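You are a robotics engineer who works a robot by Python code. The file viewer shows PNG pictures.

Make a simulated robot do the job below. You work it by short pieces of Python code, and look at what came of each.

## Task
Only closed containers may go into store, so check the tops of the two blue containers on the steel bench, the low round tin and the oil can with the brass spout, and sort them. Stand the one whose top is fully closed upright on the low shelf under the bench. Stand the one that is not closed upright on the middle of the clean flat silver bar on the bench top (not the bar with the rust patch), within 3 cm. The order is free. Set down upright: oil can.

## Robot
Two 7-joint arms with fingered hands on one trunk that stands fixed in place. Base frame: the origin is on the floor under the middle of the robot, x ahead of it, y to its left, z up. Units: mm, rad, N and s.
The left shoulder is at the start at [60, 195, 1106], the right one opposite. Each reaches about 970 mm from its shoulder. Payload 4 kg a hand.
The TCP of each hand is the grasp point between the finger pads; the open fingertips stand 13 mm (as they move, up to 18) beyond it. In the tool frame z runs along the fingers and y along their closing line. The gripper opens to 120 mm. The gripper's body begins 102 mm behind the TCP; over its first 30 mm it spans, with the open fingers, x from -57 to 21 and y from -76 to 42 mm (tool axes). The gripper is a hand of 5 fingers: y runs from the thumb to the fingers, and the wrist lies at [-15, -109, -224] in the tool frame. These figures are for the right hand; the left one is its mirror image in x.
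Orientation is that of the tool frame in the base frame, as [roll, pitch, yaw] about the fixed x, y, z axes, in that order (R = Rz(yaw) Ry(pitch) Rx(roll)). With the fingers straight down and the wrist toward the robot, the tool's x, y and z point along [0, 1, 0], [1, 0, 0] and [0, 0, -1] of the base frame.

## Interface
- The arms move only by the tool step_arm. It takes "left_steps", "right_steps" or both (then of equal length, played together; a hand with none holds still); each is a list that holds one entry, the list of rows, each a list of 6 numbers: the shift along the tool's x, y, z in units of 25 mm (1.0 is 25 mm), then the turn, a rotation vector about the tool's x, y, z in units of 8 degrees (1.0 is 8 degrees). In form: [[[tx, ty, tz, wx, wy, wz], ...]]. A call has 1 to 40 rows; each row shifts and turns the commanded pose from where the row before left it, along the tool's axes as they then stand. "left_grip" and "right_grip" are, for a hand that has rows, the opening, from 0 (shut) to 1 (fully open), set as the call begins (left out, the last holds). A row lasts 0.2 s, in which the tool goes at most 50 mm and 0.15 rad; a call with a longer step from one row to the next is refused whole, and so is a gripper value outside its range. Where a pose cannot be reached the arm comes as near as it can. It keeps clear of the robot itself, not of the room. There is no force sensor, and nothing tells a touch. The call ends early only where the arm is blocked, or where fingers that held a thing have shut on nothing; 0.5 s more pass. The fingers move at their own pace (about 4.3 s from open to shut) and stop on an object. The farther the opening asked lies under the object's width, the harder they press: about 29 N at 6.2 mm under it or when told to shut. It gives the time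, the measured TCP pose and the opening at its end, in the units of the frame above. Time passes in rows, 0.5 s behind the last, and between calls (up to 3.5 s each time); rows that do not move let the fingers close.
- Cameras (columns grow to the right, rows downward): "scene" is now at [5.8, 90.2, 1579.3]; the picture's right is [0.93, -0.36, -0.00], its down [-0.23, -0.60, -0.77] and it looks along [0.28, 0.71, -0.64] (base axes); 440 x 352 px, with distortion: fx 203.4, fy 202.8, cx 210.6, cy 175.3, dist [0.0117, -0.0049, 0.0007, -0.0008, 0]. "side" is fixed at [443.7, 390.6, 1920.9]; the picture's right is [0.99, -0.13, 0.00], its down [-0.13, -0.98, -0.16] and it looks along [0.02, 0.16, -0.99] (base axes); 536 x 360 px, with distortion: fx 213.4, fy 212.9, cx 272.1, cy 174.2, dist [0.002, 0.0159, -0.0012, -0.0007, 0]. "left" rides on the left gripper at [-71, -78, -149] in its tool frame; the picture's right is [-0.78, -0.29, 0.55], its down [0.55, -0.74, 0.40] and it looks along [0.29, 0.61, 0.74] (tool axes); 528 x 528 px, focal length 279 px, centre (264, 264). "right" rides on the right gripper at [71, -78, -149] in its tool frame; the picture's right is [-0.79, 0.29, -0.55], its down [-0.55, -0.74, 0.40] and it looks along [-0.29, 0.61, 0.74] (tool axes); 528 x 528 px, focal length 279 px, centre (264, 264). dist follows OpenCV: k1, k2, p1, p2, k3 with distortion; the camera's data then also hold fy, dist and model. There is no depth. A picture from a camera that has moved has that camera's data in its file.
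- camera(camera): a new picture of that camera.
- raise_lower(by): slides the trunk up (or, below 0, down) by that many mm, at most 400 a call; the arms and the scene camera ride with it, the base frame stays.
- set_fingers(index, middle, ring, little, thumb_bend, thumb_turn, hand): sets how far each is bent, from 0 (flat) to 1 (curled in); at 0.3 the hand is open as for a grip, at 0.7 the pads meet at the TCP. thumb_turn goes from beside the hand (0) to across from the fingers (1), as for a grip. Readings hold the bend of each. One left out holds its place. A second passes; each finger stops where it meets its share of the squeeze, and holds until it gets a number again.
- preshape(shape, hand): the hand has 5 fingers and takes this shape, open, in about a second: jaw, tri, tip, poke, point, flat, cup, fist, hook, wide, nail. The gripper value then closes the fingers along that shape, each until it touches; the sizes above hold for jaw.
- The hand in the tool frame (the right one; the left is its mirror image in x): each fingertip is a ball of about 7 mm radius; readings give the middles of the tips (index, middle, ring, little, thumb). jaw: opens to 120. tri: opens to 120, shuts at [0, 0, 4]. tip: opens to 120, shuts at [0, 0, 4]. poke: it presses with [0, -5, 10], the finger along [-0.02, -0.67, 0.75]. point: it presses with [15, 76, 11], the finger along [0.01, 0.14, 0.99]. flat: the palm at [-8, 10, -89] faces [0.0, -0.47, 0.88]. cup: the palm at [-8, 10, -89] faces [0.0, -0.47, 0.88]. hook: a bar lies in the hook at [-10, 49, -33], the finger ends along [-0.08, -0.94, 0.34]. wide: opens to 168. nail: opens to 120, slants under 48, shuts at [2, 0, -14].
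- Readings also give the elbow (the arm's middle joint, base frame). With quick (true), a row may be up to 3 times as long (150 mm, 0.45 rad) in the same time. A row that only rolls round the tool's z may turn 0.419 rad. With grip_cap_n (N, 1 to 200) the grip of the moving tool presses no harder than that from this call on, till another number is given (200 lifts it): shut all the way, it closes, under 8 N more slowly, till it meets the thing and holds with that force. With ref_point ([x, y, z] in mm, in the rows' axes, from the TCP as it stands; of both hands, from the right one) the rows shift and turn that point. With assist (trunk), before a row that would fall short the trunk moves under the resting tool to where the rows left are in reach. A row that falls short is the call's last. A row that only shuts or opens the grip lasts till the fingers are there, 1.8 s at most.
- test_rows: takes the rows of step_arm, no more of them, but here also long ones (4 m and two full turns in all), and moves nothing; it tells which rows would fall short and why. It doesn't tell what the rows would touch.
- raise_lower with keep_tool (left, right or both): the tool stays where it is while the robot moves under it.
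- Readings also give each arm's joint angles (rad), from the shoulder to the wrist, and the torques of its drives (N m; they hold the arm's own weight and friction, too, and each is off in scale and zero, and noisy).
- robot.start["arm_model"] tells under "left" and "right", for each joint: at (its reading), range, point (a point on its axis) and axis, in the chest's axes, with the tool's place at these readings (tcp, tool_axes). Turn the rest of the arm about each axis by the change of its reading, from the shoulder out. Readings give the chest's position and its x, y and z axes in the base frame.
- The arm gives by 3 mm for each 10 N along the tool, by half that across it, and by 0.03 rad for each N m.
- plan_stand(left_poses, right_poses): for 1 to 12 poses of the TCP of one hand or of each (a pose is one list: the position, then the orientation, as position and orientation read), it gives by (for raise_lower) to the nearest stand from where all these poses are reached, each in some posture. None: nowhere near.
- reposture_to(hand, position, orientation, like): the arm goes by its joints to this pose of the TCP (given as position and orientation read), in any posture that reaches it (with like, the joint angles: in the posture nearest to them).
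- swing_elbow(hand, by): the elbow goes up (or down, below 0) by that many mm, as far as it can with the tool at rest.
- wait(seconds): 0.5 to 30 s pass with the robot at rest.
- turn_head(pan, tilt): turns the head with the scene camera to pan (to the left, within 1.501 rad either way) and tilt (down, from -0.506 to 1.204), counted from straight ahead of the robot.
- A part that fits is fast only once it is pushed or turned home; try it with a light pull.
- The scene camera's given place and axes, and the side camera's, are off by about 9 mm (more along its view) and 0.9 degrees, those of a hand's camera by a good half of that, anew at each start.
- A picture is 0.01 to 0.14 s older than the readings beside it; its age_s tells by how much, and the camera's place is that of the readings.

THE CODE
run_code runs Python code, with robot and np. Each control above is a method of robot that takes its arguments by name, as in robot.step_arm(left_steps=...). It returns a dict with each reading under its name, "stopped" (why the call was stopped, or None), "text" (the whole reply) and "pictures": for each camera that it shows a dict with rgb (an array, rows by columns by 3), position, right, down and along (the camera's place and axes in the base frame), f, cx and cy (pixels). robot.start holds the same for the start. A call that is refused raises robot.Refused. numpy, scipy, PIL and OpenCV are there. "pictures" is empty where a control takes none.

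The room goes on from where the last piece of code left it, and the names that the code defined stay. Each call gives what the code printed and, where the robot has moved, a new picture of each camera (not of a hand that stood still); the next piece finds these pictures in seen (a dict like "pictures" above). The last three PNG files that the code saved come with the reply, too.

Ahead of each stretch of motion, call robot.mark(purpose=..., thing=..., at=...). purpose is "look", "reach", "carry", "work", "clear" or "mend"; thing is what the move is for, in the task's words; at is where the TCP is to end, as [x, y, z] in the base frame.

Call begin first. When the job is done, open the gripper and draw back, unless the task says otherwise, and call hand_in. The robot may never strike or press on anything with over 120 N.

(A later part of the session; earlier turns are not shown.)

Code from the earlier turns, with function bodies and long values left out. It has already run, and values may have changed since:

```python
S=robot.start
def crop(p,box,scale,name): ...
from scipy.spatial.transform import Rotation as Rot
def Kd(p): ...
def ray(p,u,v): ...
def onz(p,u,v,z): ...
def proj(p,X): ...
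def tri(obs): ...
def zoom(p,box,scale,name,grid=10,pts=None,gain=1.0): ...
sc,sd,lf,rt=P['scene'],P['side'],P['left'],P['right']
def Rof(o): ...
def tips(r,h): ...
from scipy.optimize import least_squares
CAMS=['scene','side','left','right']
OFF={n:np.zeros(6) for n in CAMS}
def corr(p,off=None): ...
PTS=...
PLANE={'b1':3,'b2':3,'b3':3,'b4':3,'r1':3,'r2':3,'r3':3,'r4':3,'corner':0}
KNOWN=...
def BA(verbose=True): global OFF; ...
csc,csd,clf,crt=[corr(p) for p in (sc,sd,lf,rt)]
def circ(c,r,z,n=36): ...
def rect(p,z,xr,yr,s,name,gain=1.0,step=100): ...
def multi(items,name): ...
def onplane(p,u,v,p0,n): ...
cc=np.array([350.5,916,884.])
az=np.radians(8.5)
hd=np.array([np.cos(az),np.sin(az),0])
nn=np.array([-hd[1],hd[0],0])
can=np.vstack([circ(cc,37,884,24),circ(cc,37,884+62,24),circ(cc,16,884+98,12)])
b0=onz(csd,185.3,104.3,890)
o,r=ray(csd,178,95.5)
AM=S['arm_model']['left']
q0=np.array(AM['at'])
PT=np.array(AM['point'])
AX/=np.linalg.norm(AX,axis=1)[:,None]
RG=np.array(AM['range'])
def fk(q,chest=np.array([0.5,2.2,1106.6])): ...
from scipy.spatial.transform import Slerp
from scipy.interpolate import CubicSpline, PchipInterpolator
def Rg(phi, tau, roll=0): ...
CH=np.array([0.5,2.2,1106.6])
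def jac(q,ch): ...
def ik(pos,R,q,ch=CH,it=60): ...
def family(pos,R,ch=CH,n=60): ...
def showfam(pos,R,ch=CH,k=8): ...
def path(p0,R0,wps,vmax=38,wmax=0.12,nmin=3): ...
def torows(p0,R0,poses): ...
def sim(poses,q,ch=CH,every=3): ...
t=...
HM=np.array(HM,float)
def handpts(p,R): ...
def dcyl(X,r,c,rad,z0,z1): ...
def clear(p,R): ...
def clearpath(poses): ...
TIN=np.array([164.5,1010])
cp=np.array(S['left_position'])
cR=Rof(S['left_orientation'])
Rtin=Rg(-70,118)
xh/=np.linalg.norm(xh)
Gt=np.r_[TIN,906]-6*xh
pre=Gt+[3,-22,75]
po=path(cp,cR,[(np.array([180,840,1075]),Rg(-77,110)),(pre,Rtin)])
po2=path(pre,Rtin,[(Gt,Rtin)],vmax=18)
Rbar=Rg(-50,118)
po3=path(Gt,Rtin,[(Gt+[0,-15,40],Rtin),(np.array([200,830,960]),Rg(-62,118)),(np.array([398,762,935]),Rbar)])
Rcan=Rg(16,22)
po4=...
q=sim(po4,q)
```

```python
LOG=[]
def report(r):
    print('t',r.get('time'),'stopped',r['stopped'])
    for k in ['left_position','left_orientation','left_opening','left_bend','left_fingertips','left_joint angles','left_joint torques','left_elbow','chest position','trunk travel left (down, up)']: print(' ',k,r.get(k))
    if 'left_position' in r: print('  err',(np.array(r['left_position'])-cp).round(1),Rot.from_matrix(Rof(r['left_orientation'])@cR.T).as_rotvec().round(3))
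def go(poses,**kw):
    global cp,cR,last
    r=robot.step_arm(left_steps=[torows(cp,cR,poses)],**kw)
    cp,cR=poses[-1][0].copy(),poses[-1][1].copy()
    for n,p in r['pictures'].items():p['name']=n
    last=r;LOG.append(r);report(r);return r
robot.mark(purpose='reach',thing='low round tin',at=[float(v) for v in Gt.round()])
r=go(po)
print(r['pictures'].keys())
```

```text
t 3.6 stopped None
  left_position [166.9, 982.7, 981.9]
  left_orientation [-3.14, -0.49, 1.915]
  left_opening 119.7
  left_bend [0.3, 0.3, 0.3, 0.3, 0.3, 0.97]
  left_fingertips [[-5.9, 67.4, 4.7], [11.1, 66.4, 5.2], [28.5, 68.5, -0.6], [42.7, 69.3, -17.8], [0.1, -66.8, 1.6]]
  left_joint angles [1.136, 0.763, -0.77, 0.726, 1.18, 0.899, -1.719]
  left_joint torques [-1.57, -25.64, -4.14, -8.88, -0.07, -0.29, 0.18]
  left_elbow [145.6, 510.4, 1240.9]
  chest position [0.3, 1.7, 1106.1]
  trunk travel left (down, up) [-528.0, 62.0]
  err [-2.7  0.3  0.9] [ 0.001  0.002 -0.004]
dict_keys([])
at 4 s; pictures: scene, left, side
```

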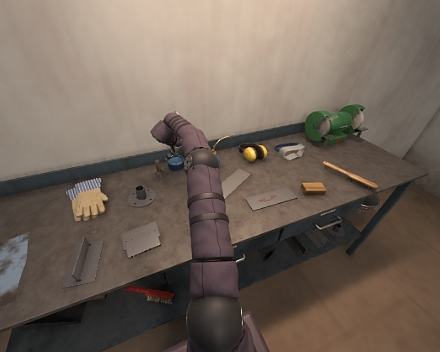

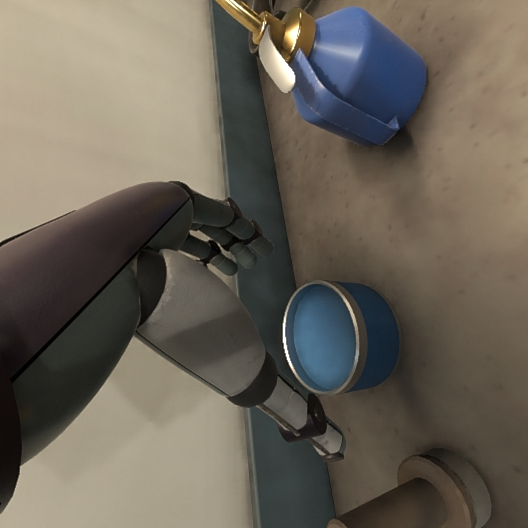

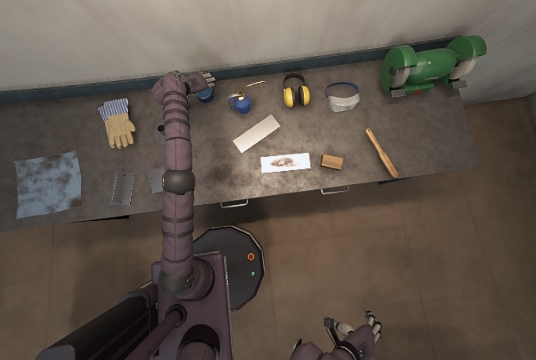

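```python
def grab():
    d={n:dict(p) for n,p in seen.items()}
    for n in d:d[n]['name']=n
    return d
V1=grab();l1=V1['left'];cl1=corr(l1)
tin=np.vstack([circ(TIN,46,926),circ(TIN,46,884)])
multi([(cl1,(270,265,420,410),5,None),(cl1,(270,265,420,410),5,tin)],'a.png')
multi([(cl1,(210,0,440,160),5,can)],'b.png')
rect(corr(V1['scene']),260,(-700,1500),(300,1100),1.5,'c.png',gain=1.8)
```

```text
at 4 s; pictures: a.png, b.png, c.png
```

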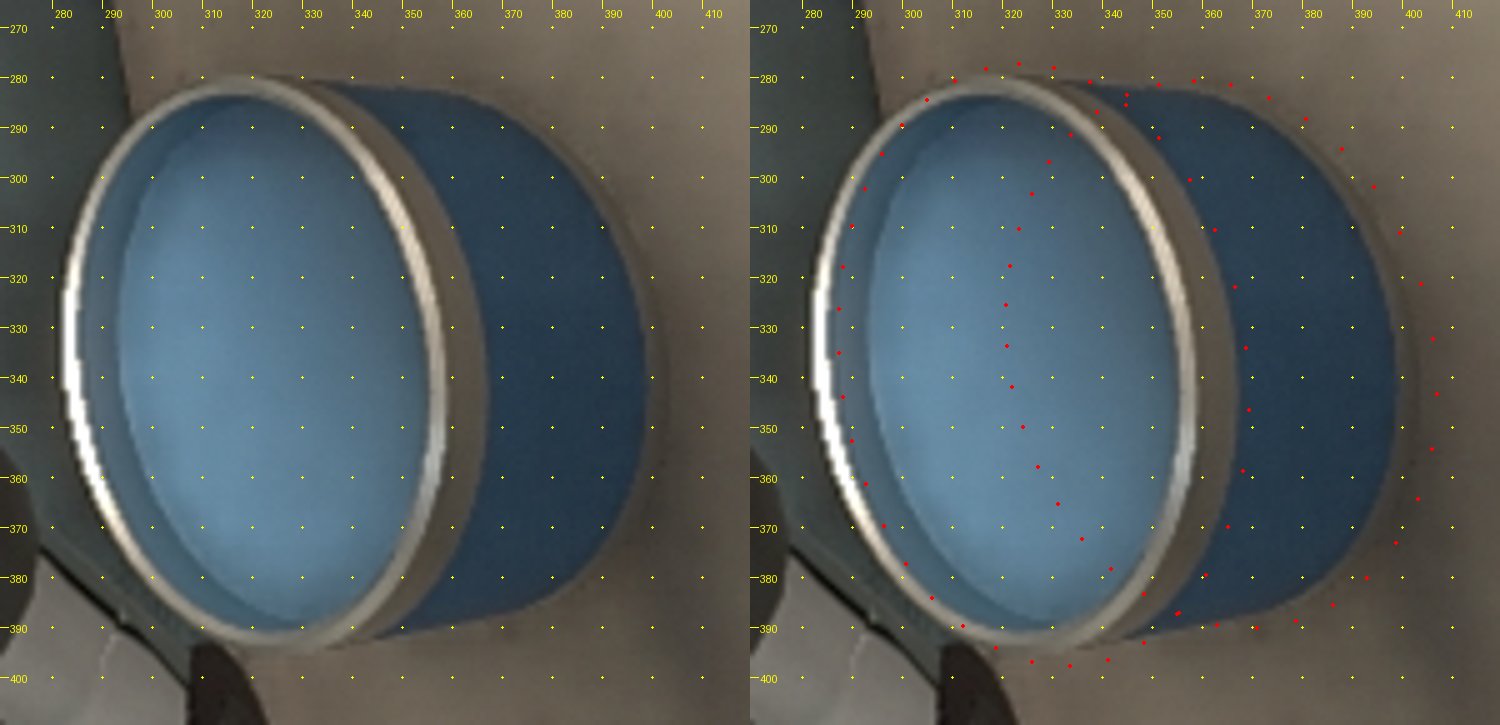

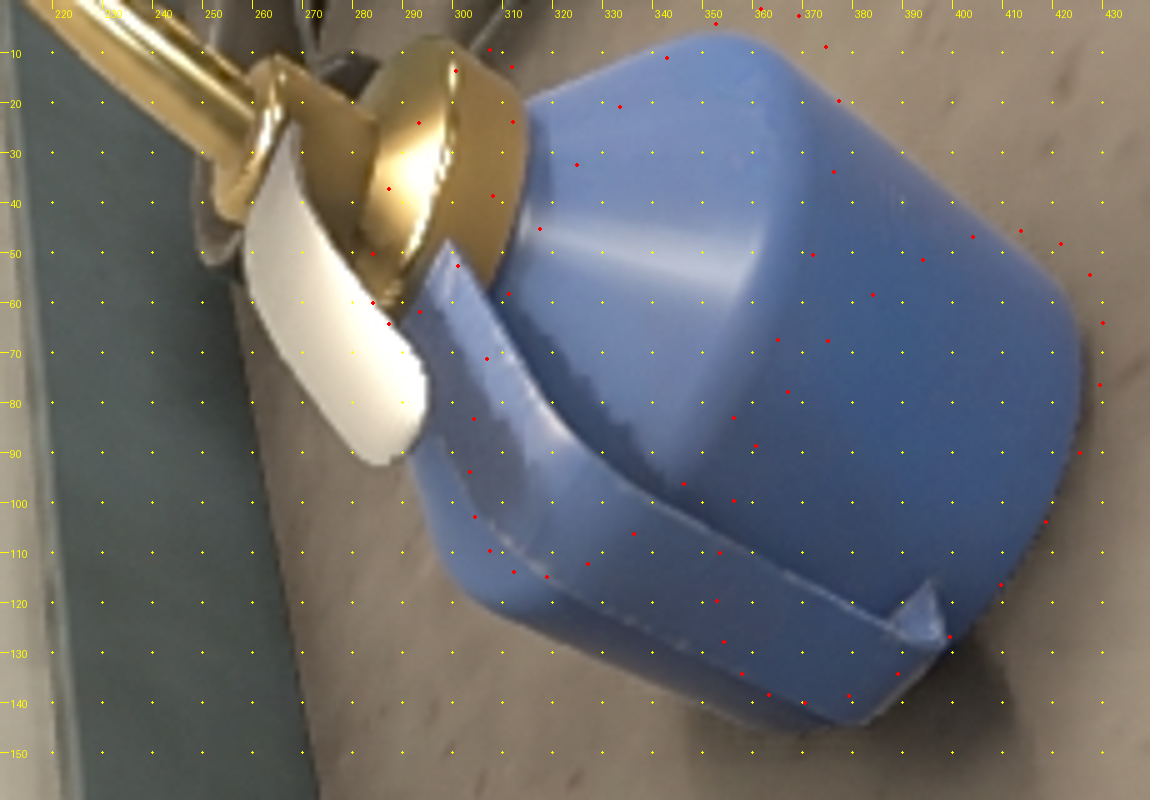

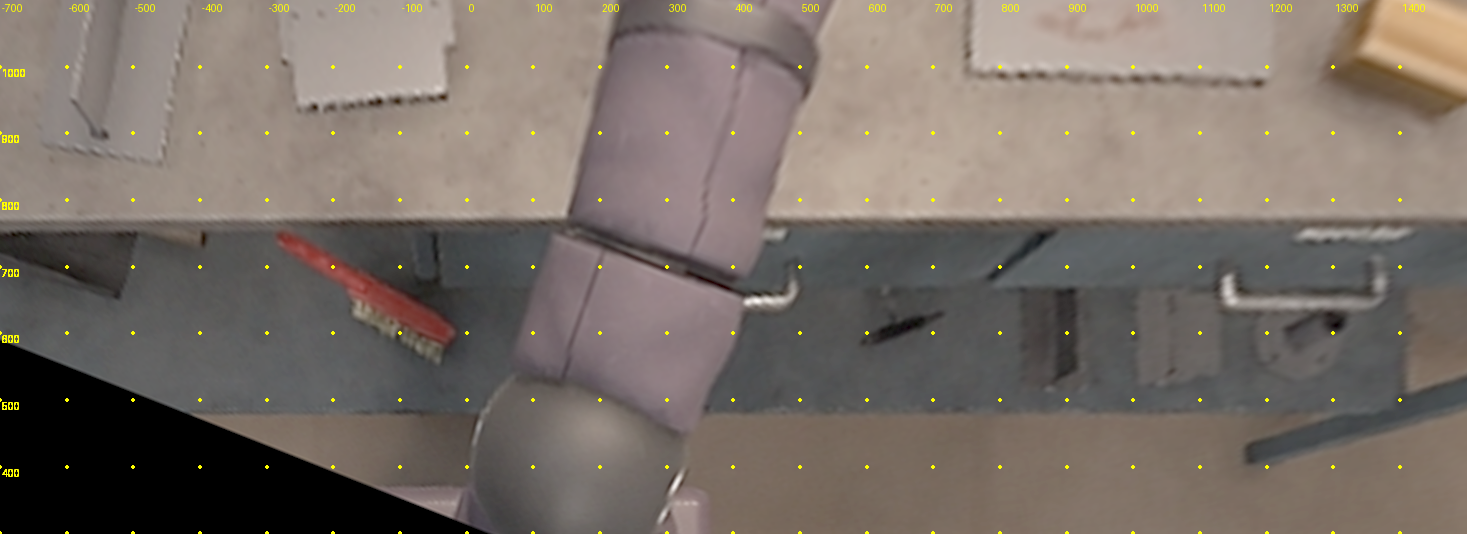

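```python
RIM=[(l1,[(283.5,335),(357,342),(317,281.5),(326,393),(345,298),(291,371),(352,372),(292.5,295)]),(lf,[(121.5,512),(158.5,498),(144.5,467.8),(130,479),(155,478),(153,524),(123,526)])]
BOT=[(l1,[(403,343),(399.5,320),(398,368)]),(lf,[(184.3,497),(181,478)])]
PTS['levertip']=[(l1,287,91.5),(lf,140.5,391),(sd,226.7,98)]
PTS['hroot']=[(l1,299,47.5),(lf,147.5,364)]
PTS['hlow']=[(l1,398,128),(lf,189,391.5)]
def BA2():
    global OFF
    names=[n for n in PTS]
    X0=np.array([tri([(corr(p),u,v) for p,u,v in PTS[n]])[0] for n in names])
    x0=np.concatenate([np.concatenate([OFF[c] for c in CAMS]),[884,164,1010,928,44,1080],X0.ravel()])
    def res(x,show=False):
        off={c:x[6*i:6*i+6] for i,c in enumerate(CAMS)};zb=x[24];T=x[25:29];ysp=x[29];X=x[30:].reshape(-1,3)
        cache={}
        def C(p):
            if id(p) not in cache: cache[id(p)]=corr(p,off)
            return cache[id(p)]
        r=[]
        for c in CAMS:
            s=1 if c in('scene','side') else .6
            r+=list(off[c][:3]/(np.array([6,6,10])*s))+list(off[c][3:]/(0.011*s))
        for n,Xi in zip(names,X):
            e=[proj(C(p),Xi)[0]-[u,v] for p,u,v in PTS[n]]
            r+=list(np.concatenate(e)/(1.5 if n in('tintop','levertip','hroot','hlow') else 0.6))
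            if n in PLANE: r.append((Xi[2]-zb-PLANE[n])/1.0)
            if n=='foot': r.append(Xi[2]/3)
            if n=='tintop': r+=list((Xi-T[:3])/2)
            if show: print(n,Xi.round(1),np.round(e,1).tolist())
        for p,u,v,Xk,s in KNOWN:
            e=proj(C(p),Xk)[0]-[u,v]; r+=list(e/s)
        e=[np.linalg.norm(onz(C(p),u,v,T[2])[:2]-T[:2])-T[3] for p,L in RIM for u,v in L]
        e+=[np.linalg.norm(onz(C(p),u,v,zb)[:2]-T[:2])-T[3]-1 for p,L in BOT for u,v in L]
        e+=[(onz(C(p),u,v,zb)[1]-ysp)/2 for p,u,v in [(l1,294.5,280),(l1,271.5,150),(lf,136.5,445)]]
        if show:print(np.round(e,1))
        r+=list(np.array(e)/0.8)
        return np.array(r)
    sol=least_squares(res,x0,loss='soft_l1',f_scale=2,x_scale='jac');x=sol.x
    OFF={c:x[6*i:6*i+6] for i,c in enumerate(CAMS)}
    cov=np.linalg.inv(sol.jac.T@sol.jac)
    res(x,True); print(OFF,'zb,tin,ysp',x[24:30],np.sqrt(np.diag(cov))[24:30])
    return dict(zip(names,x[30:].reshape(-1,3))),x[24:30]
XB,ex=BA2()
BAR=np.mean([XB[k] for k in('b1','b2','b3','b4')],0);print(BAR)
```

```text
b1 [276.1 745.5 886.6] [[-0.1, 0.0], [0.1, -0.0]]
b2 [312.9 677.1 886.5] [[-0.0, -0.5], [-0.0, 0.0], [0.1, -0.0]]
b3 [522.3 791.5 886.6] [[0.1, 0.1], [-0.1, -0.1]]
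b4 [485.3 860.3 886.5] [[-0.0, -0.2], [0.0, 0.1]]
r1 [404.2 643.7 886.6] [[-0.1, -0.1], [0.3, 0.3], [-0.0, 0.1]]
r2 [400.9 565.  886.5] [[-0.3, -0.0], [0.1, -0.2], [0.1, -0.1]]
r3 [639.1 557.1 886.6] [[0.1, -0.1], [0.1, 0.3], [-0.0, 0.2]]
r4 [644.  635.4 886.9] [[0.3, 0.2], [0.3, -0.1], [0.1, 0.4]]
corner [1444.1  452.9  883.3] [[-0.1, -0.4], [-0.1, -0.1], [0.0, -0.4]]
hole [936.8 697.1 923.1] [[0.0, 0.1], [-0.0, 0.0], [-0.1, -0.0]]
blk1 [703.3 613.  915.9] [[0.2, -0.2], [-0.1, -0.1], [0.1, 0.0]]
blk2 [794.  580.1 915.8] [[0.0, 0.2], [-0.0, 0.2], [-0.2, 0.0]]
blk3 [773.3 527.5 915.2] [[-0.0, -0.2], [0.1, 0.1], [0.1, 0.0]]
blk4 [682.7 559.7 915. ] [[0.3, -0.0], [-0.2, -0.2], [0.0, 0.0]]
red [1220.1  864.3  907.1] [[0.1, 0.1], [-0.1, -0.1]]
tintop [ 162.8 1010.9  931.7] [[-0.4, -0.3], [-0.7, -0.2], [-0.6, -1.1]]
foot [1396.8  470.8    0.3] [[-0.5, 0.3], [0.0, -0.1], [0.4, 0.1]]
shelfc [1395.7  494.3  259.8] [[-0.0, 0.1], [-0.0, -0.0]]
pipe [1239.2  597.2  321.8] [[0.0, -0.0], [0.0, 0.0]]
h1 [704.7 430.8 774.2] [[-0.1, -0.0], [0.1, 0.1]]
h2 [838.9 430.8 774.2] [[0.1, 0.0], [-0.1, -0.1]]
h3 [166.8 431.8 775.1] [[-0.0, -0.0], [0.0, 0.0]]
h4 [299.1 431.  782. ] [[0.2, 0.1], [-0.2, -0.2]]
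tip [ 469.5  936.4 1056.6] [[0.1, 0.1], [-0.1, -0.1]]
levertip [291.1 917.9 998.8] [[0.5, -0.1], [-0.8, 0.1], [0.2, -1.2]]
hroot [333.7 912.4 985.6] [[-0.4, -0.0], [1.0, 0.2]]
hlow [291.6 906.7 908.4] [[0.1, 0.0], [-0.1, -0.1]]
[-0.6 -0.4 -0.6 -1.   0.8  2.2 -0.2  0.1 -0.   0.5  0.6 -0.1  0.1 -0.6 -0.2 -0.1  0.   0.5  1.  -1.7 -0.3  0.1  0.2]
{'scene': array([  4.065,   1.943, -12.72 ,   0.002,   0.007,  -0.   ]), 'side': array([-5.842,  3.484,  9.171, -0.004, -0.008,  0.006]), 'left': array([-5.697,  0.9  ,  0.347, -0.001, -0.013,  0.001]), 'right': array([-2.12 ,  5.073,  8.189,  0.   , -0.001,  0.005])} zb,tin,ysp [ 883.574  164.042 1011.135  932.208   43.433 1084.076] [2.317 0.961 2.555 2.004 0.41  3.346]
[399.135 768.6   886.545]
at 4 s; pictures: none, as the robot has not moved
```

```python
TIN=np.array([164.0,1011.0])
Gt=np.r_[TIN,909]-6*xh+[1.5,0,0]
r=go(path(cp,cR,[(Gt,Rtin)],vmax=18))
```

```text
t 5.4 stopped None
  left_position [165.9, 1006.1, 910.4]
  left_orientation [3.138, -0.487, 1.92]
  left_opening 119.7
  left_bend [0.3, 0.3, 0.3, 0.3, 0.3, 0.97]
  left_fingertips [[-5.3, 66.7, 5.1], [11.1, 66.4, 5.2], [28.5, 68.5, -0.6], [42.7, 69.3, -17.8], [0.1, -66.8, 1.6]]
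  left_joint angles [1.244, 0.93, -0.698, 0.555, 1.206, 0.857, -1.707]
  left_joint torques [-1.64, -25.37, -2.75, -8.44, 0.13, -0.13, 0.03]
  left_elbow [133.4, 534.6, 1179.2]
  chest position [0.2, 1.7, 1106.1]
  trunk travel left (down, up) [-528.0, 62.0]
  err [-1.7  0.7  1.4] [-0.001 -0.004 -0.002]
at 5 s; pictures: scene, left, side
```

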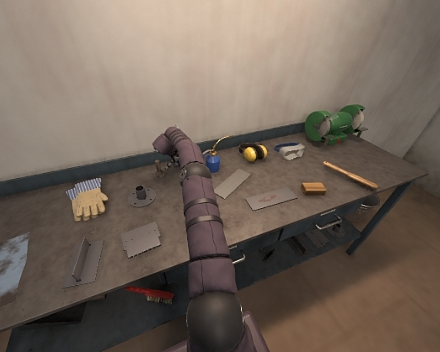

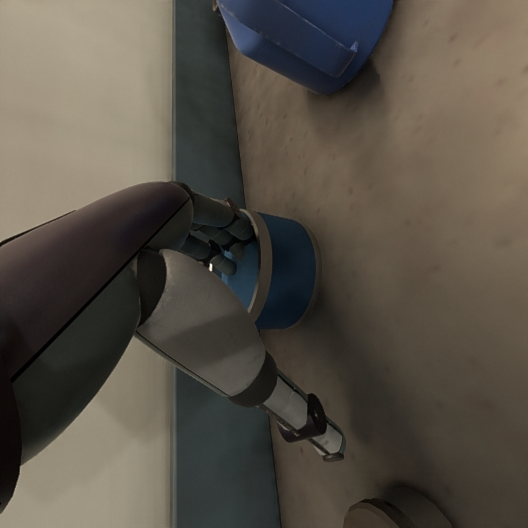

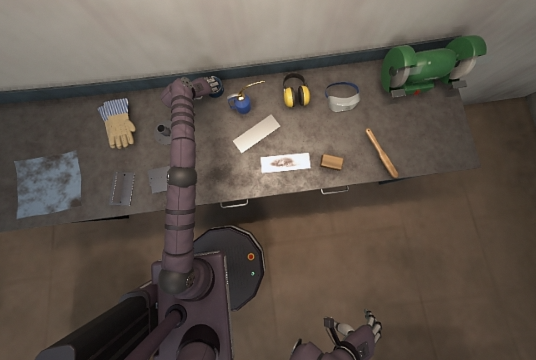

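```python
V2=grab();l2=V2['left'];cl2=corr(l2);cl1=corr(l1)
tin=np.vstack([circ(TIN,44.5,932),circ(TIN,44.5,884)])
multi([(cl2,(150,140,440,480),3.2,np.vstack([tin,tips(last,'left')]))],'a.png')
multi([(corr(sd),(170,60,250,120),6,tin),(corr(V1['side']),(170,60,250,120),6,None),(corr(V2['side']),(170,60,250,120),6,None)],'b.png')
zoom(cl2,(180,180,340,340),6,'c.png',gain=2)
print(l2['position'],l1['position'],l2['age_s'])
```

```text
[ 136.2  854.  1008.2] [ 137.8  832.2 1080.1] 0.132
at 5 s; pictures: a.png, b.png, c.png
```

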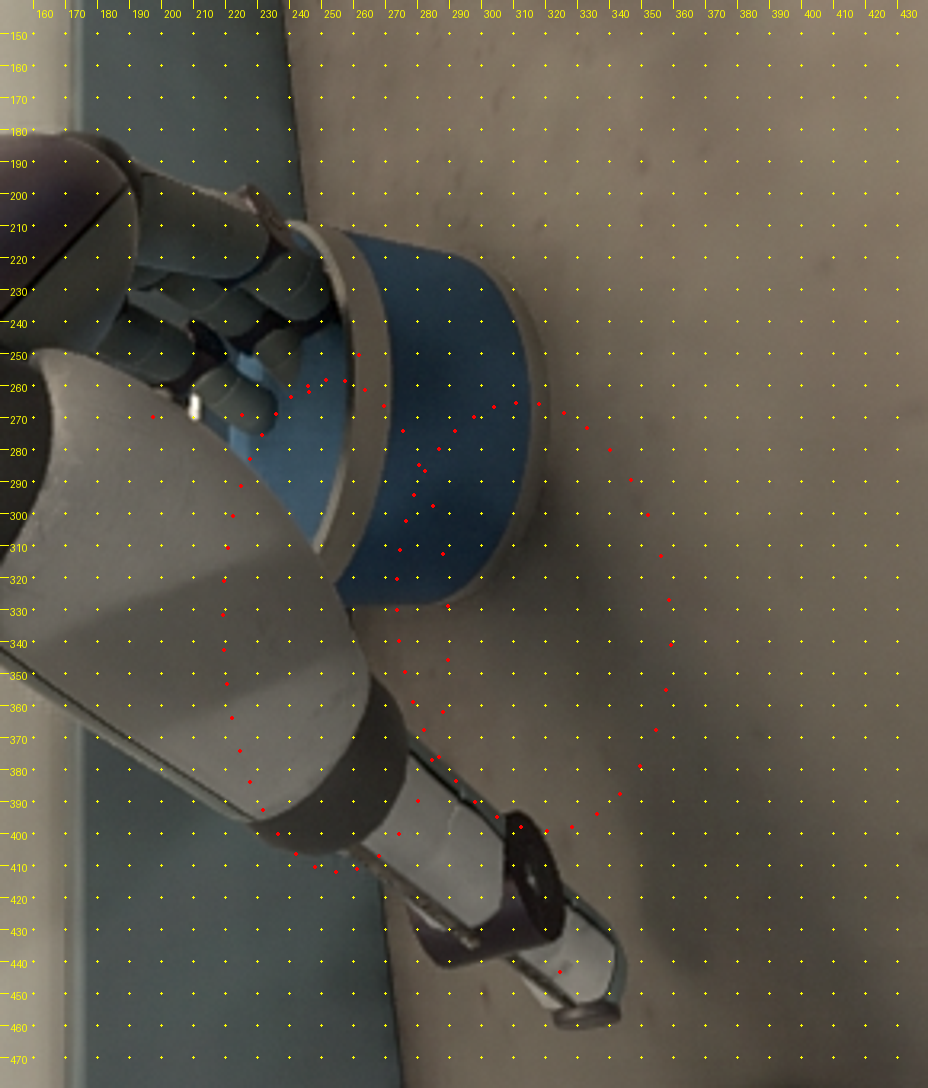

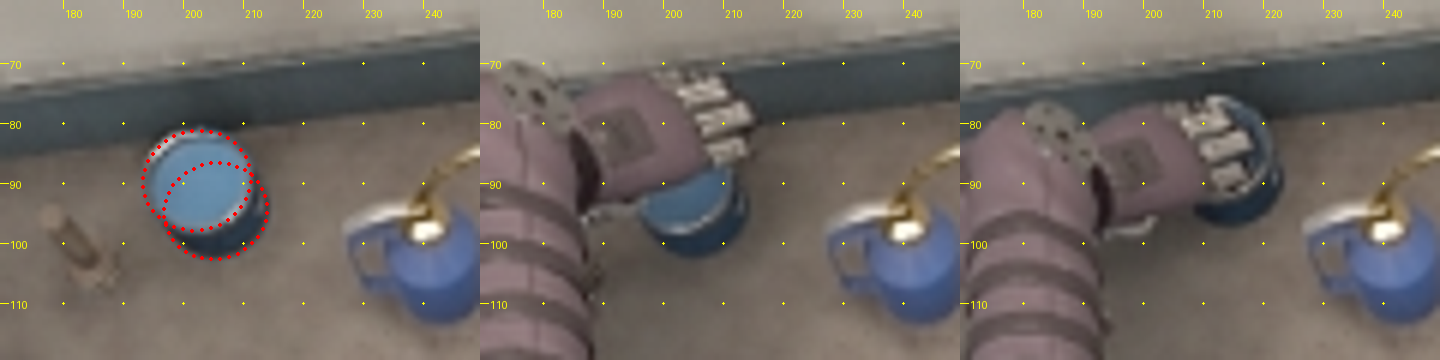

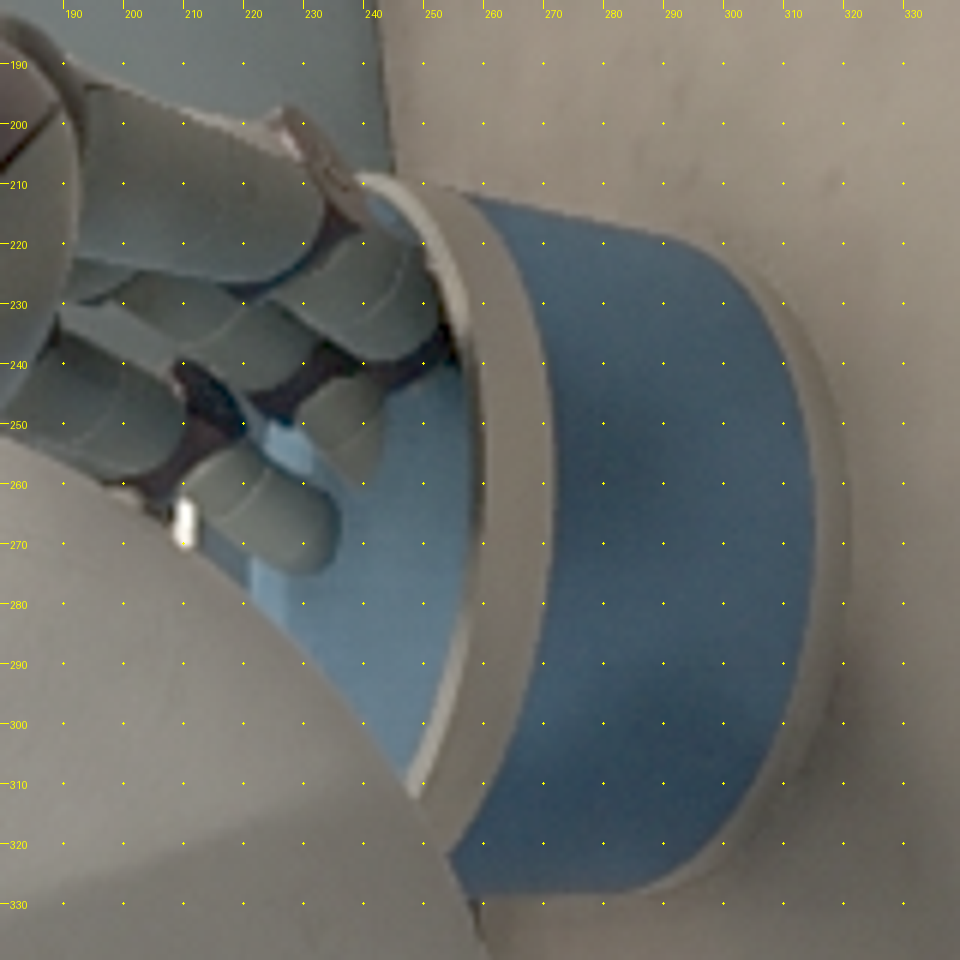

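```python
def fit_tin(rim,bot,x0,zt=932.2,zb=884,free=False):
    def res(x):
        a,b=(x[2],x[3]) if free else (zt,zb)
        e=[np.linalg.norm(onz(corr(p),u,v,a)[:2]-x[:2])-43.4 for p,L in rim for u,v in L]
        e+=[np.linalg.norm(onz(corr(p),u,v,b)[:2]-x[:2])-44.4 for p,L in bot for u,v in L]
        return e
    s=least_squares(res,list(x0)+([zt,zb] if free else []));print(s.x,np.round(s.fun,1));return s.x
rim2=[(l2,[(241,209.3),(250,216),(256,231),(259.3,260),(257.5,285),(253.5,300),(248.5,311),(210,266.5)])]
bot2=[(l2,[(321,268),(318.5,245),(317.5,296),(308,227)])]
T2=fit_tin(rim2,bot2,[209,1038]);fit_tin(rim2,bot2,[209,1038],free=True)
print(tips(last,'left'),np.linalg.norm(tips(last,'left')[:,:2]-T2,axis=1))
tin=np.vstack([circ(T2,44.5,932),circ(T2,44.5,884)])
multi([(cl2,(180,180,340,340),4,tin),(corr(V2['side']),(190,60,250,120),10,tin)],'a.png')
print([onz(cl2,u,v,884) for u,v in [(244.5,200),(238,145),(272,450)]])
print(last['text'])
```

```text
[ 211.26  1028.341] [ 0.1  0.2 -0.2 -0.1  0.6  0.2 -0.6 -1.7 -1.   0.  -0.8 -0.3]
[ 212.638 1030.361  930.752  882.462] [ 0.2  0.  -0.5 -0.3  0.6  0.3 -0.4 -0.1 -0.4  0.5  0.  -0. ]
[[ 229.416 1026.664  903.624]
 [ 224.159 1040.224  911.21 ]
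 [ 221.781 1052.831  924.485]
 [ 220.936 1057.31   946.333]
 [ 102.813  984.139  908.821]] [ 18.233  17.538  26.654  30.542 117.11 ]
[array([ 317.189, 1078.568,  884.   ]), array([ 397.06 , 1079.498,  884.   ]), array([  83.808, 1078.968,  884.   ])]
time: 5.4
left_position: [165.9, 1006.1, 910.4]
left_orientation: [3.138, -0.487, 1.92]
left_opening: 119.7
left_shape: jaw
left_bend: [0.3, 0.3, 0.3, 0.3, 0.3, 0.97]
left_fingertips: [[-5.3, 66.7, 5.1], [11.1, 66.4, 5.2], [28.5, 68.5, -0.6], [42.7, 69.3, -17.8], [0.1, -66.8, 1.6]]
left_joint angles: [1.244, 0.93, -0.698, 0.555, 1.206, 0.857, -1.707]
left_joint torques: [-1.64, -25.37, -2.75, -8.44, 0.13, -0.13, 0.03]
left_elbow: [133.4, 534.6, 1179.2]
right_position: [625.0, 7.3, 1139.6]
right_orientation: [-3.14, 0.002, 1.571]
right_opening: 119.7
right_shape: jaw
right_bend: [0.3, 0.3, 0.3, 0.3, 0.3, 0.97]
right_fingertips: [[5.6, 67.1, 5.8], [-11.0, 66.8, 4.8], [-28.0, 67.7, -0.5], [-42.6, 68.7, -18.2], [0.7, -67.5, 1.7]]
right_joint angles: [-0.548, 0.431, 0.059, 1.74, -0.951, 0.801, 1.112]
right_joint torques: [-6.05, -16.87, 3.91, -8.93, -1.33, -0.35, 0.11]
right_elbow: [212.9, -209.5, 1425.9]
left joints allow a turn about the tool's z of: [0.175, -1.047]
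trunk travel left (down, up): [-528.0, 62.0]
chest position: [0.2, 1.7, 1106.1]
chest axes: [[1.0, 0.0001, -0.0011], [-0.0001, 1.0, -0.0021], [0.0011, 0.0021, 1.0]]
head pan, tilt: [1.201, 0.696]
at 5 s; pictures: a.png
```

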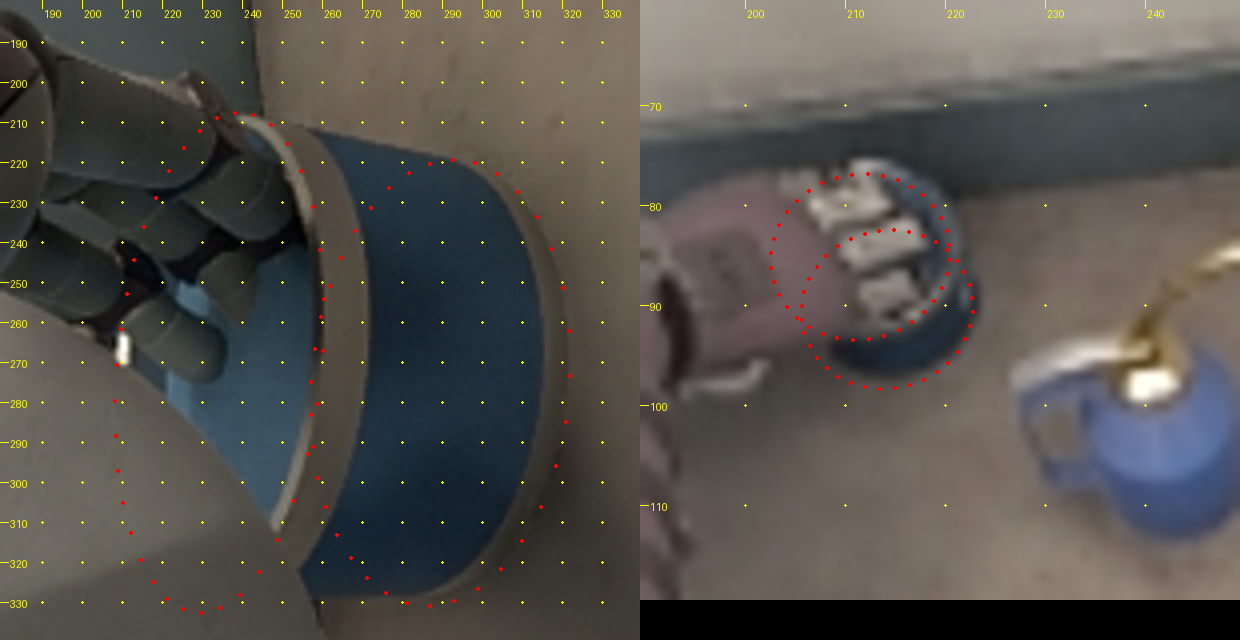

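```python
clf=corr(lf);R0=Rof(S['left_orientation']);p0=np.array(S['left_position'])
def toolpt(u,v,x,w=0):
    X=onplane(clf,u,v,p0+x*R0[:,0],R0[:,0]);return (R0.T@(X-p0)).round(),round(w/2/279*((X-clf['position'])@clf['along']),1)
for nm,u,v,x,w in [('tip',330,444,0,28),('ip',302,420,0,40),('mcp',253,381,0,60),('belly',200,315,0,105),('root',150,283,0,75),('idx dip',254,233,-7,22),('idx pip',232,213,-9,30),('idx mcp',175,205,-12,40)]:print(nm,toolpt(u,v,x,w))
TIN=np.array([212.5,1031.])
qn=np.array(last['left_joint angles'])
for az_ in (0,6,12):
  for th in (32,36,40,44):
    R=Rg(az_-90,90+th);xh=R[:,0]*[1,1,0];xh/=np.linalg.norm(xh);G=np.r_[TIN,909]-6*xh
    q,e,pts=ik(G,R,qn);print(az_,th,q.round(2),round(e,3),{k:float(round(v,1)) for k,v in clear(G,R).items()})
```

```text
tip (array([  0., -68.,   1.]), np.float64(6.9))
ip (array([ -0., -57., -20.]), np.float64(9.2))
mcp (array([ -0., -42., -52.]), np.float64(12.4))
belly (array([  0., -17., -77.]), np.float64(21.0))
root (array([   0.,  -11., -100.]), np.float64(13.3))
idx dip (array([-7., 75., -7.]), np.float64(8.6))
idx pip (array([ -9.,  73., -37.]), np.float64(10.4))
idx mcp (array([-12.,  27., -95.]), np.float64(8.7))
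0 32 [ 1.64  1.24  1.91  0.42 -1.34  1.02 -1.55] 0.01 {'bolt': 69.4, 'tin': 2.8, 'can': 49.4, 'handle': 44.5, 'splash': 20.8, 'bench': 10.6}
0 36 [ 1.42  1.14 -0.2   0.07  0.84  1.   -1.87] 0.005 {'bolt': 67.1, 'tin': 3.2, 'can': 47.5, 'handle': 40.6, 'splash': 23.5, 'bench': 10.4}
0 40 [ 1.33  1.02 -0.57  0.38  1.3   0.91 -2.11] 0.0 {'bolt': 65.4, 'tin': 3.2, 'can': 45.7, 'handle': 37.0, 'splash': 26.3, 'bench': 10.3}
0 44 [ 1.3   0.95 -0.53  0.54  1.36  0.84 -2.29] 0.0 {'bolt': 64.2, 'tin': 3.1, 'can': 44.2, 'handle': 33.8, 'splash': 29.1, 'bench': 10.2}
6 32 [ 1.5   1.09  0.81  0.25 -0.25  0.89 -1.63] 0.001 {'bolt': 76.6, 'tin': 2.8, 'can': 50.4, 'handle': 46.9, 'splash': 13.9, 'bench': 10.6}
6 36 [ 1.3   1.04 -0.62  0.33  1.24  0.9  -1.9 ] 0.0 {'bolt': 75.7, 'tin': 3.2, 'can': 47.7, 'handle': 42.6, 'splash': 16.6, 'bench': 10.4}
6 40 [ 1.26  0.97 -0.6   0.51  1.29  0.8  -2.08] 0.0 {'bolt': 75.4, 'tin': 3.2, 'can': 45.3, 'handle': 38.7, 'splash': 19.4, 'bench': 10.3}
6 44 [ 1.24  0.92 -0.56  0.63  1.36  0.73 -2.25] 0.0 {'bolt': 75.5, 'tin': 3.1, 'can': 43.0, 'handle': 35.0, 'splash': 22.2, 'bench': 10.2}
12 32 [ 1.31  1.1  -0.68  0.2   1.17  0.9  -1.65] 0.0 {'bolt': 80.7, 'tin': 2.8, 'can': 49.8, 'handle': 48.2, 'splash': 7.3, 'bench': 10.6}
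12 36 [ 1.23  1.   -0.66  0.45  1.23  0.79 -1.85] 0.0 {'bolt': 80.7, 'tin': 3.2, 'can': 46.4, 'handle': 43.4, 'splash': 10.0, 'bench': 10.4}
12 40 [ 1.19  0.94 -0.64  0.59  1.28  0.7  -2.01] 0.0 {'bolt': 80.8, 'tin': 3.2, 'can': 43.3, 'handle': 39.0, 'splash': 12.7, 'bench': 10.3}
12 44 [ 1.18  0.9  -0.59  0.7   1.34  0.62 -2.18] 0.0 {'bolt': 80.8, 'tin': 3.1, 'can': 40.4, 'handle': 35.0, 'splash': 15.4, 'bench': 10.2}
at 5 s; pictures: none, as the robot has not moved
```

```python
Rt0=Rtin
Rtin=Rg(8-90,90+39);xh=Rtin[:,0]*[1,1,0];xh/=np.linalg.norm(xh)
Gt=np.r_[TIN,907]-5.5*xh+[1.5,-0.5,0]
robot.mark(purpose='mend',thing='low round tin',at=[float(v) for v in Gt.round()])
po=path(cp,cR,[(cp+[0,-8,48],Rt0),(Gt+[1,-14,58],Rtin)],vmax=16)
q=sim(po,qn,every=1)
print(robot.test_rows(left_steps=[torows(cp,cR,po+[(Gt,Rtin)])])['text'])
r=go(po)
```

```text
0 [ 168. 1004.  913.] [ 1.24  0.94 -0.7   0.55  1.2   0.85 -1.7 ] 0.0 elb [ 135.  534. 1182.]
1 [ 168. 1002.  925.] [ 1.22  0.91 -0.71  0.58  1.19  0.86 -1.7 ] 0.0 elb [ 137.  531. 1192.]
2 [168. 999. 943.] [ 1.21  0.88 -0.72  0.6   1.18  0.87 -1.69] 0.0 elb [ 139.  527. 1204.]
3 [168. 997. 954.] [ 1.2   0.86 -0.73  0.6   1.17  0.89 -1.68] 0.0 elb [ 139.  525. 1210.]
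4 [169. 998. 959.] [ 1.19  0.84 -0.72  0.64  1.19  0.88 -1.75] 0.0 elb [ 140.  523. 1217.]
5 [ 181. 1001.  962.] [ 1.18  0.82 -0.69  0.67  1.22  0.85 -1.87] 0.0 elb [ 142.  520. 1223.]
6 [ 199. 1006.  964.] [ 1.17  0.82 -0.67  0.66  1.24  0.83 -1.96] 0.0 elb [ 145.  520. 1222.]
7 [ 211. 1010.  965.] [ 1.17  0.83 -0.66  0.65  1.25  0.82 -2.01] 0.0 elb [ 147.  520. 1219.]
8 [ 216. 1011.  965.] [ 1.17  0.83 -0.65  0.64  1.25  0.82 -2.02] 0.0 elb [ 148.  521. 1218.]
every row is in reach
left fingertips at the last pose, as now bent (base frame): [[280.0, 1033.0, 902.0], [278.0, 1045.0, 912.0], [278.0, 1055.0, 927.0], [279.0, 1056.0, 950.0], [147.0, 1016.0, 908.0]]
t 7.7 stopped None
  left_position [215.1, 1008.2, 968.4]
  left_orientation [-3.133, -0.686, 1.705]
  left_opening 120.1
  left_bend [0.3, 0.3, 0.3, 0.3, 0.29, 0.97]
  left_fingertips [[-6.5, 67.0, 4.5], [11.1, 66.4, 5.2], [28.5, 68.5, -0.6], [42.7, 69.3, -17.8], [0.1, -66.8, 1.6]]
  left_joint angles [1.147, 0.806, -0.681, 0.684, 1.267, 0.819, -2.044]
  left_joint torques [-1.89, -26.59, -2.99, -8.88, 0.3, -0.4, 0.1]
  left_elbow [150.9, 512.1, 1225.7]
  chest position [0.4, 1.7, 1105.6]
  trunk travel left (down, up) [-528.0, 62.0]
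  err [-0.7 -2.9  3.4] [0.004 0.007 0.   ]
at 8 s; pictures: scene, left, side
```

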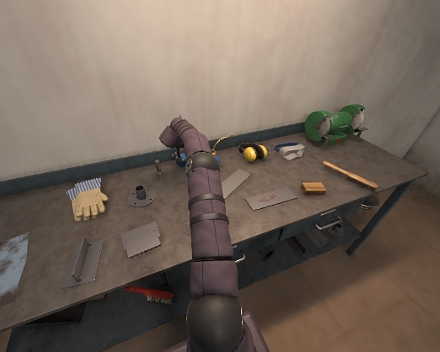

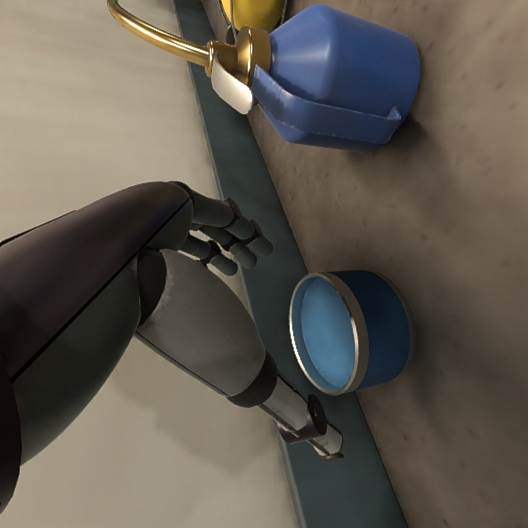

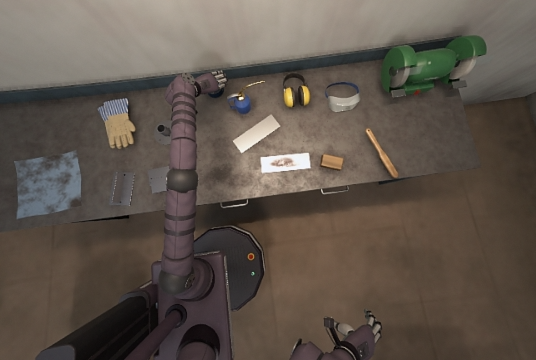

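```python
V3=grab();l3=V3['left'];cl3=corr(l3)
tin=np.vstack([circ(TIN,44.5,932),circ(TIN,44.5,884)])
multi([(cl3,(275,260,425,405),6,tin)],'a.png')
multi([(cl3,(190,0,440,165),5,can)],'b.png')
```

```text
at 8 s; pictures: a.png, b.png
```

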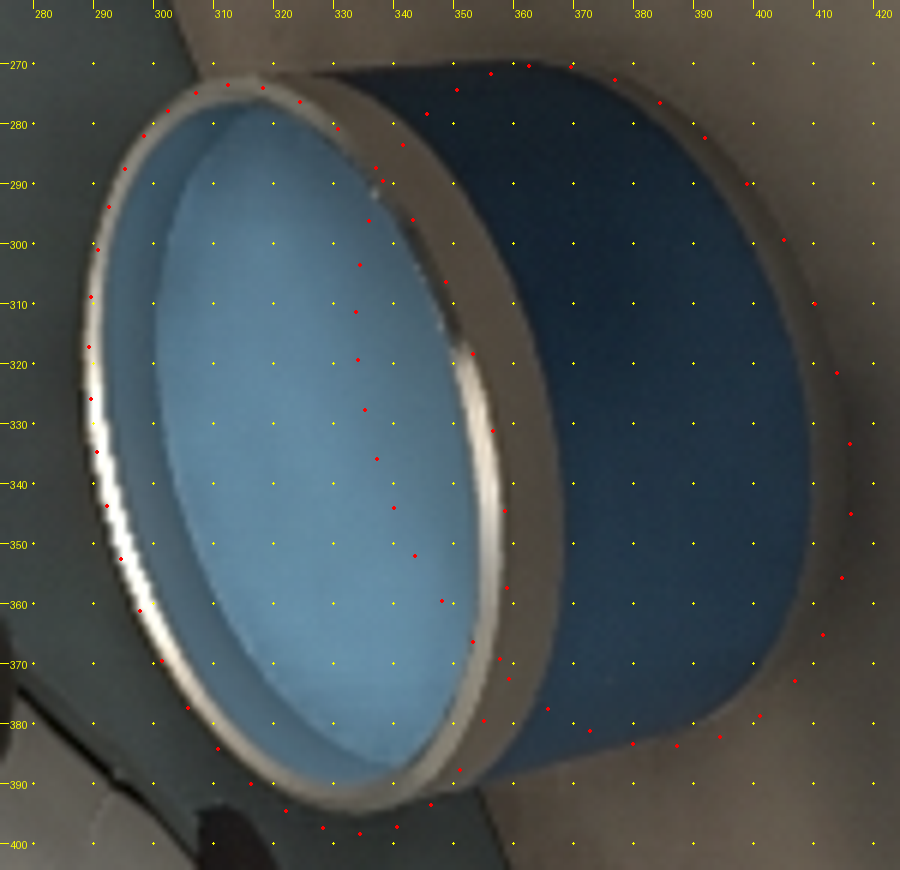

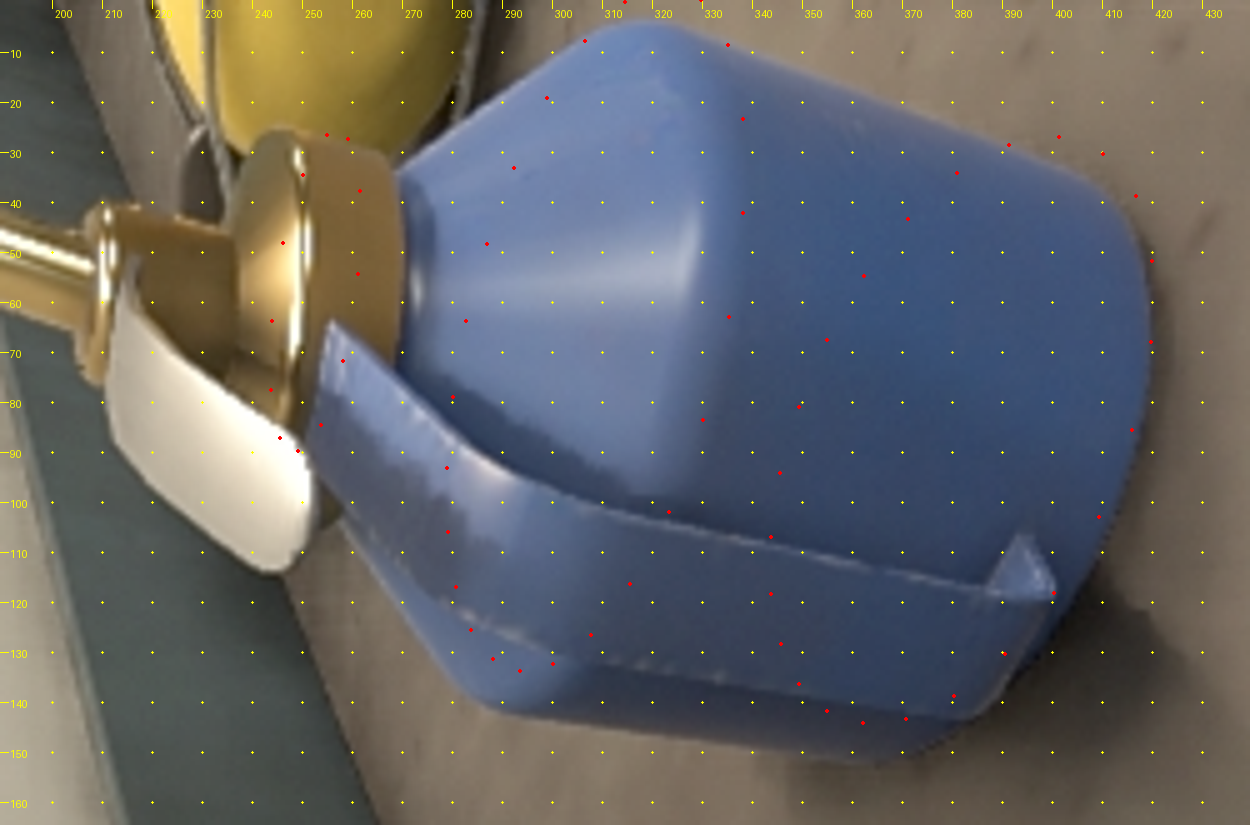

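```python
rim3=[(l3,[(290,318),(314,274),(356,348),(333,392.5),(299,362),(353,324),(296,286),(353,380)])]
T3=fit_tin(rim3,[(l3,[(415.5,340)])],TIN)
TIN=np.array([214.,1031.5])
Gt=np.r_[TIN,907]-5.5*xh+[1.0,0,0]
robot.mark(purpose='reach',thing='low round tin',at=[float(v) for v in Gt.round()])
r=go(path(cp,cR,[(Gt,Rtin)],vmax=16))
```

```text
[ 213.812 1030.546] [-1.1 -0.5 -0.8 -1.3 -0.1 -0.5 -0.2  0.9 -0.2]
t 9.2 stopped None
  left_position [215.2, 1024.3, 909.2]
  left_orientation [-3.134, -0.682, 1.707]
  left_opening 120.1
  left_bend [0.3, 0.3, 0.3, 0.3, 0.29, 0.97]
  left_fingertips [[-6.5, 67.0, 4.5], [11.1, 66.4, 5.2], [28.5, 68.5, -0.6], [42.7, 69.3, -17.8], [0.1, -66.8, 1.6]]
  left_joint angles [1.229, 0.951, -0.628, 0.534, 1.285, 0.789, -2.035]
  left_joint torques [-1.26, -26.64, -2.5, -9.11, 0.26, -0.46, 0.05]
  left_elbow [141.1, 535.1, 1172.5]
  chest position [0.3, 1.9, 1105.6]
  trunk travel left (down, up) [-528.0, 62.0]
  err [-0.6 -1.8  2.2] [0.    0.006 0.001]
at 9 s; pictures: scene, left, side
```

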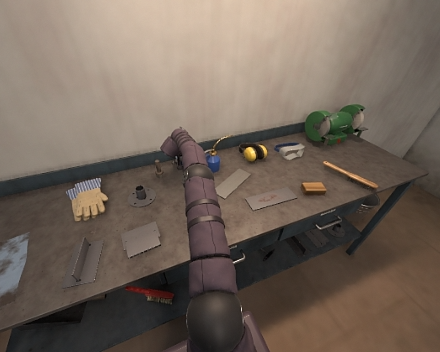

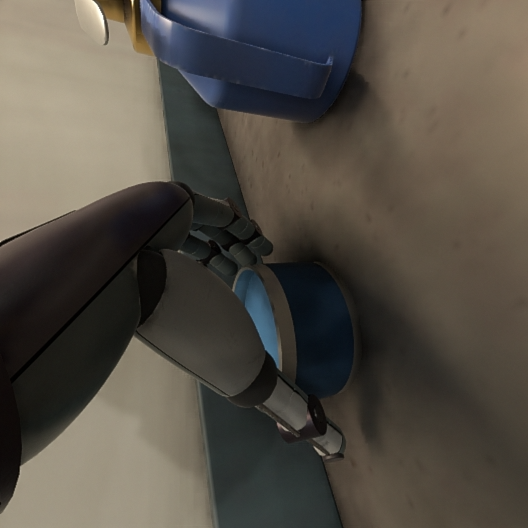

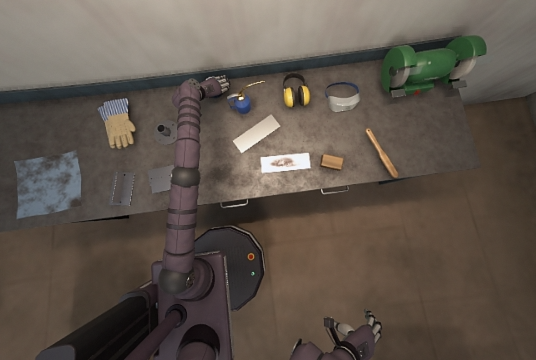

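```python
V4=grab();l4=V4['left']
tin=np.vstack([circ(TIN,44.5,932),circ(TIN,44.5,884)])
r=go([(cp,cR)],left_grip=0.6,grip_cap_n=20)
def cam(n):
    p=dict(robot.camera(camera=n)['pictures'][n]);p['name']=n;return p
l5=cam('left')
multi([(corr(l4),(180,190,390,470),3.3,tin),(corr(l5),(180,190,390,470),3.3,np.vstack([tin,tips(last,'left')]))],'a.png')
print(tips(last,'left'),np.linalg.norm(tips(last,'left')[:,:2]-TIN,axis=1))
```

```text
t 10.5 stopped None
  left_position [215.2, 1024.0, 909.2]
  left_orientation [-3.133, -0.682, 1.706]
  left_opening 86.8
  left_bend [0.42, 0.41, 0.42, 0.43, 0.41, 0.99]
  left_fingertips [[-5.3, 49.1, 6.0], [11.5, 51.5, 5.6], [27.9, 50.0, 0.2], [41.6, 50.0, -15.5], [0.0, -46.6, 5.0]]
  left_joint angles [1.227, 0.951, -0.63, 0.534, 1.283, 0.789, -2.033]
  left_joint torques [-2.35, -26.95, -2.88, -9.4, 0.25, -0.44, 0.19]
  left_elbow [144.3, 533.7, 1173.6]
  chest position [0.3, 1.7, 1105.6]
  trunk travel left (down, up) [-528.0, 62.0]
  err [-0.6 -2.1  2.2] [0.    0.007 0.001]
[[ 263.808 1030.545  900.874]
 [ 264.464 1043.555  911.758]
 [ 261.767 1052.594  926.298]
 [ 261.801 1053.345  947.121]
 [ 168.594 1020.586  905.629]] [49.817 51.884 52.217 52.556 46.7  ]
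at 11 s; pictures: scene, left, side, a.png
```

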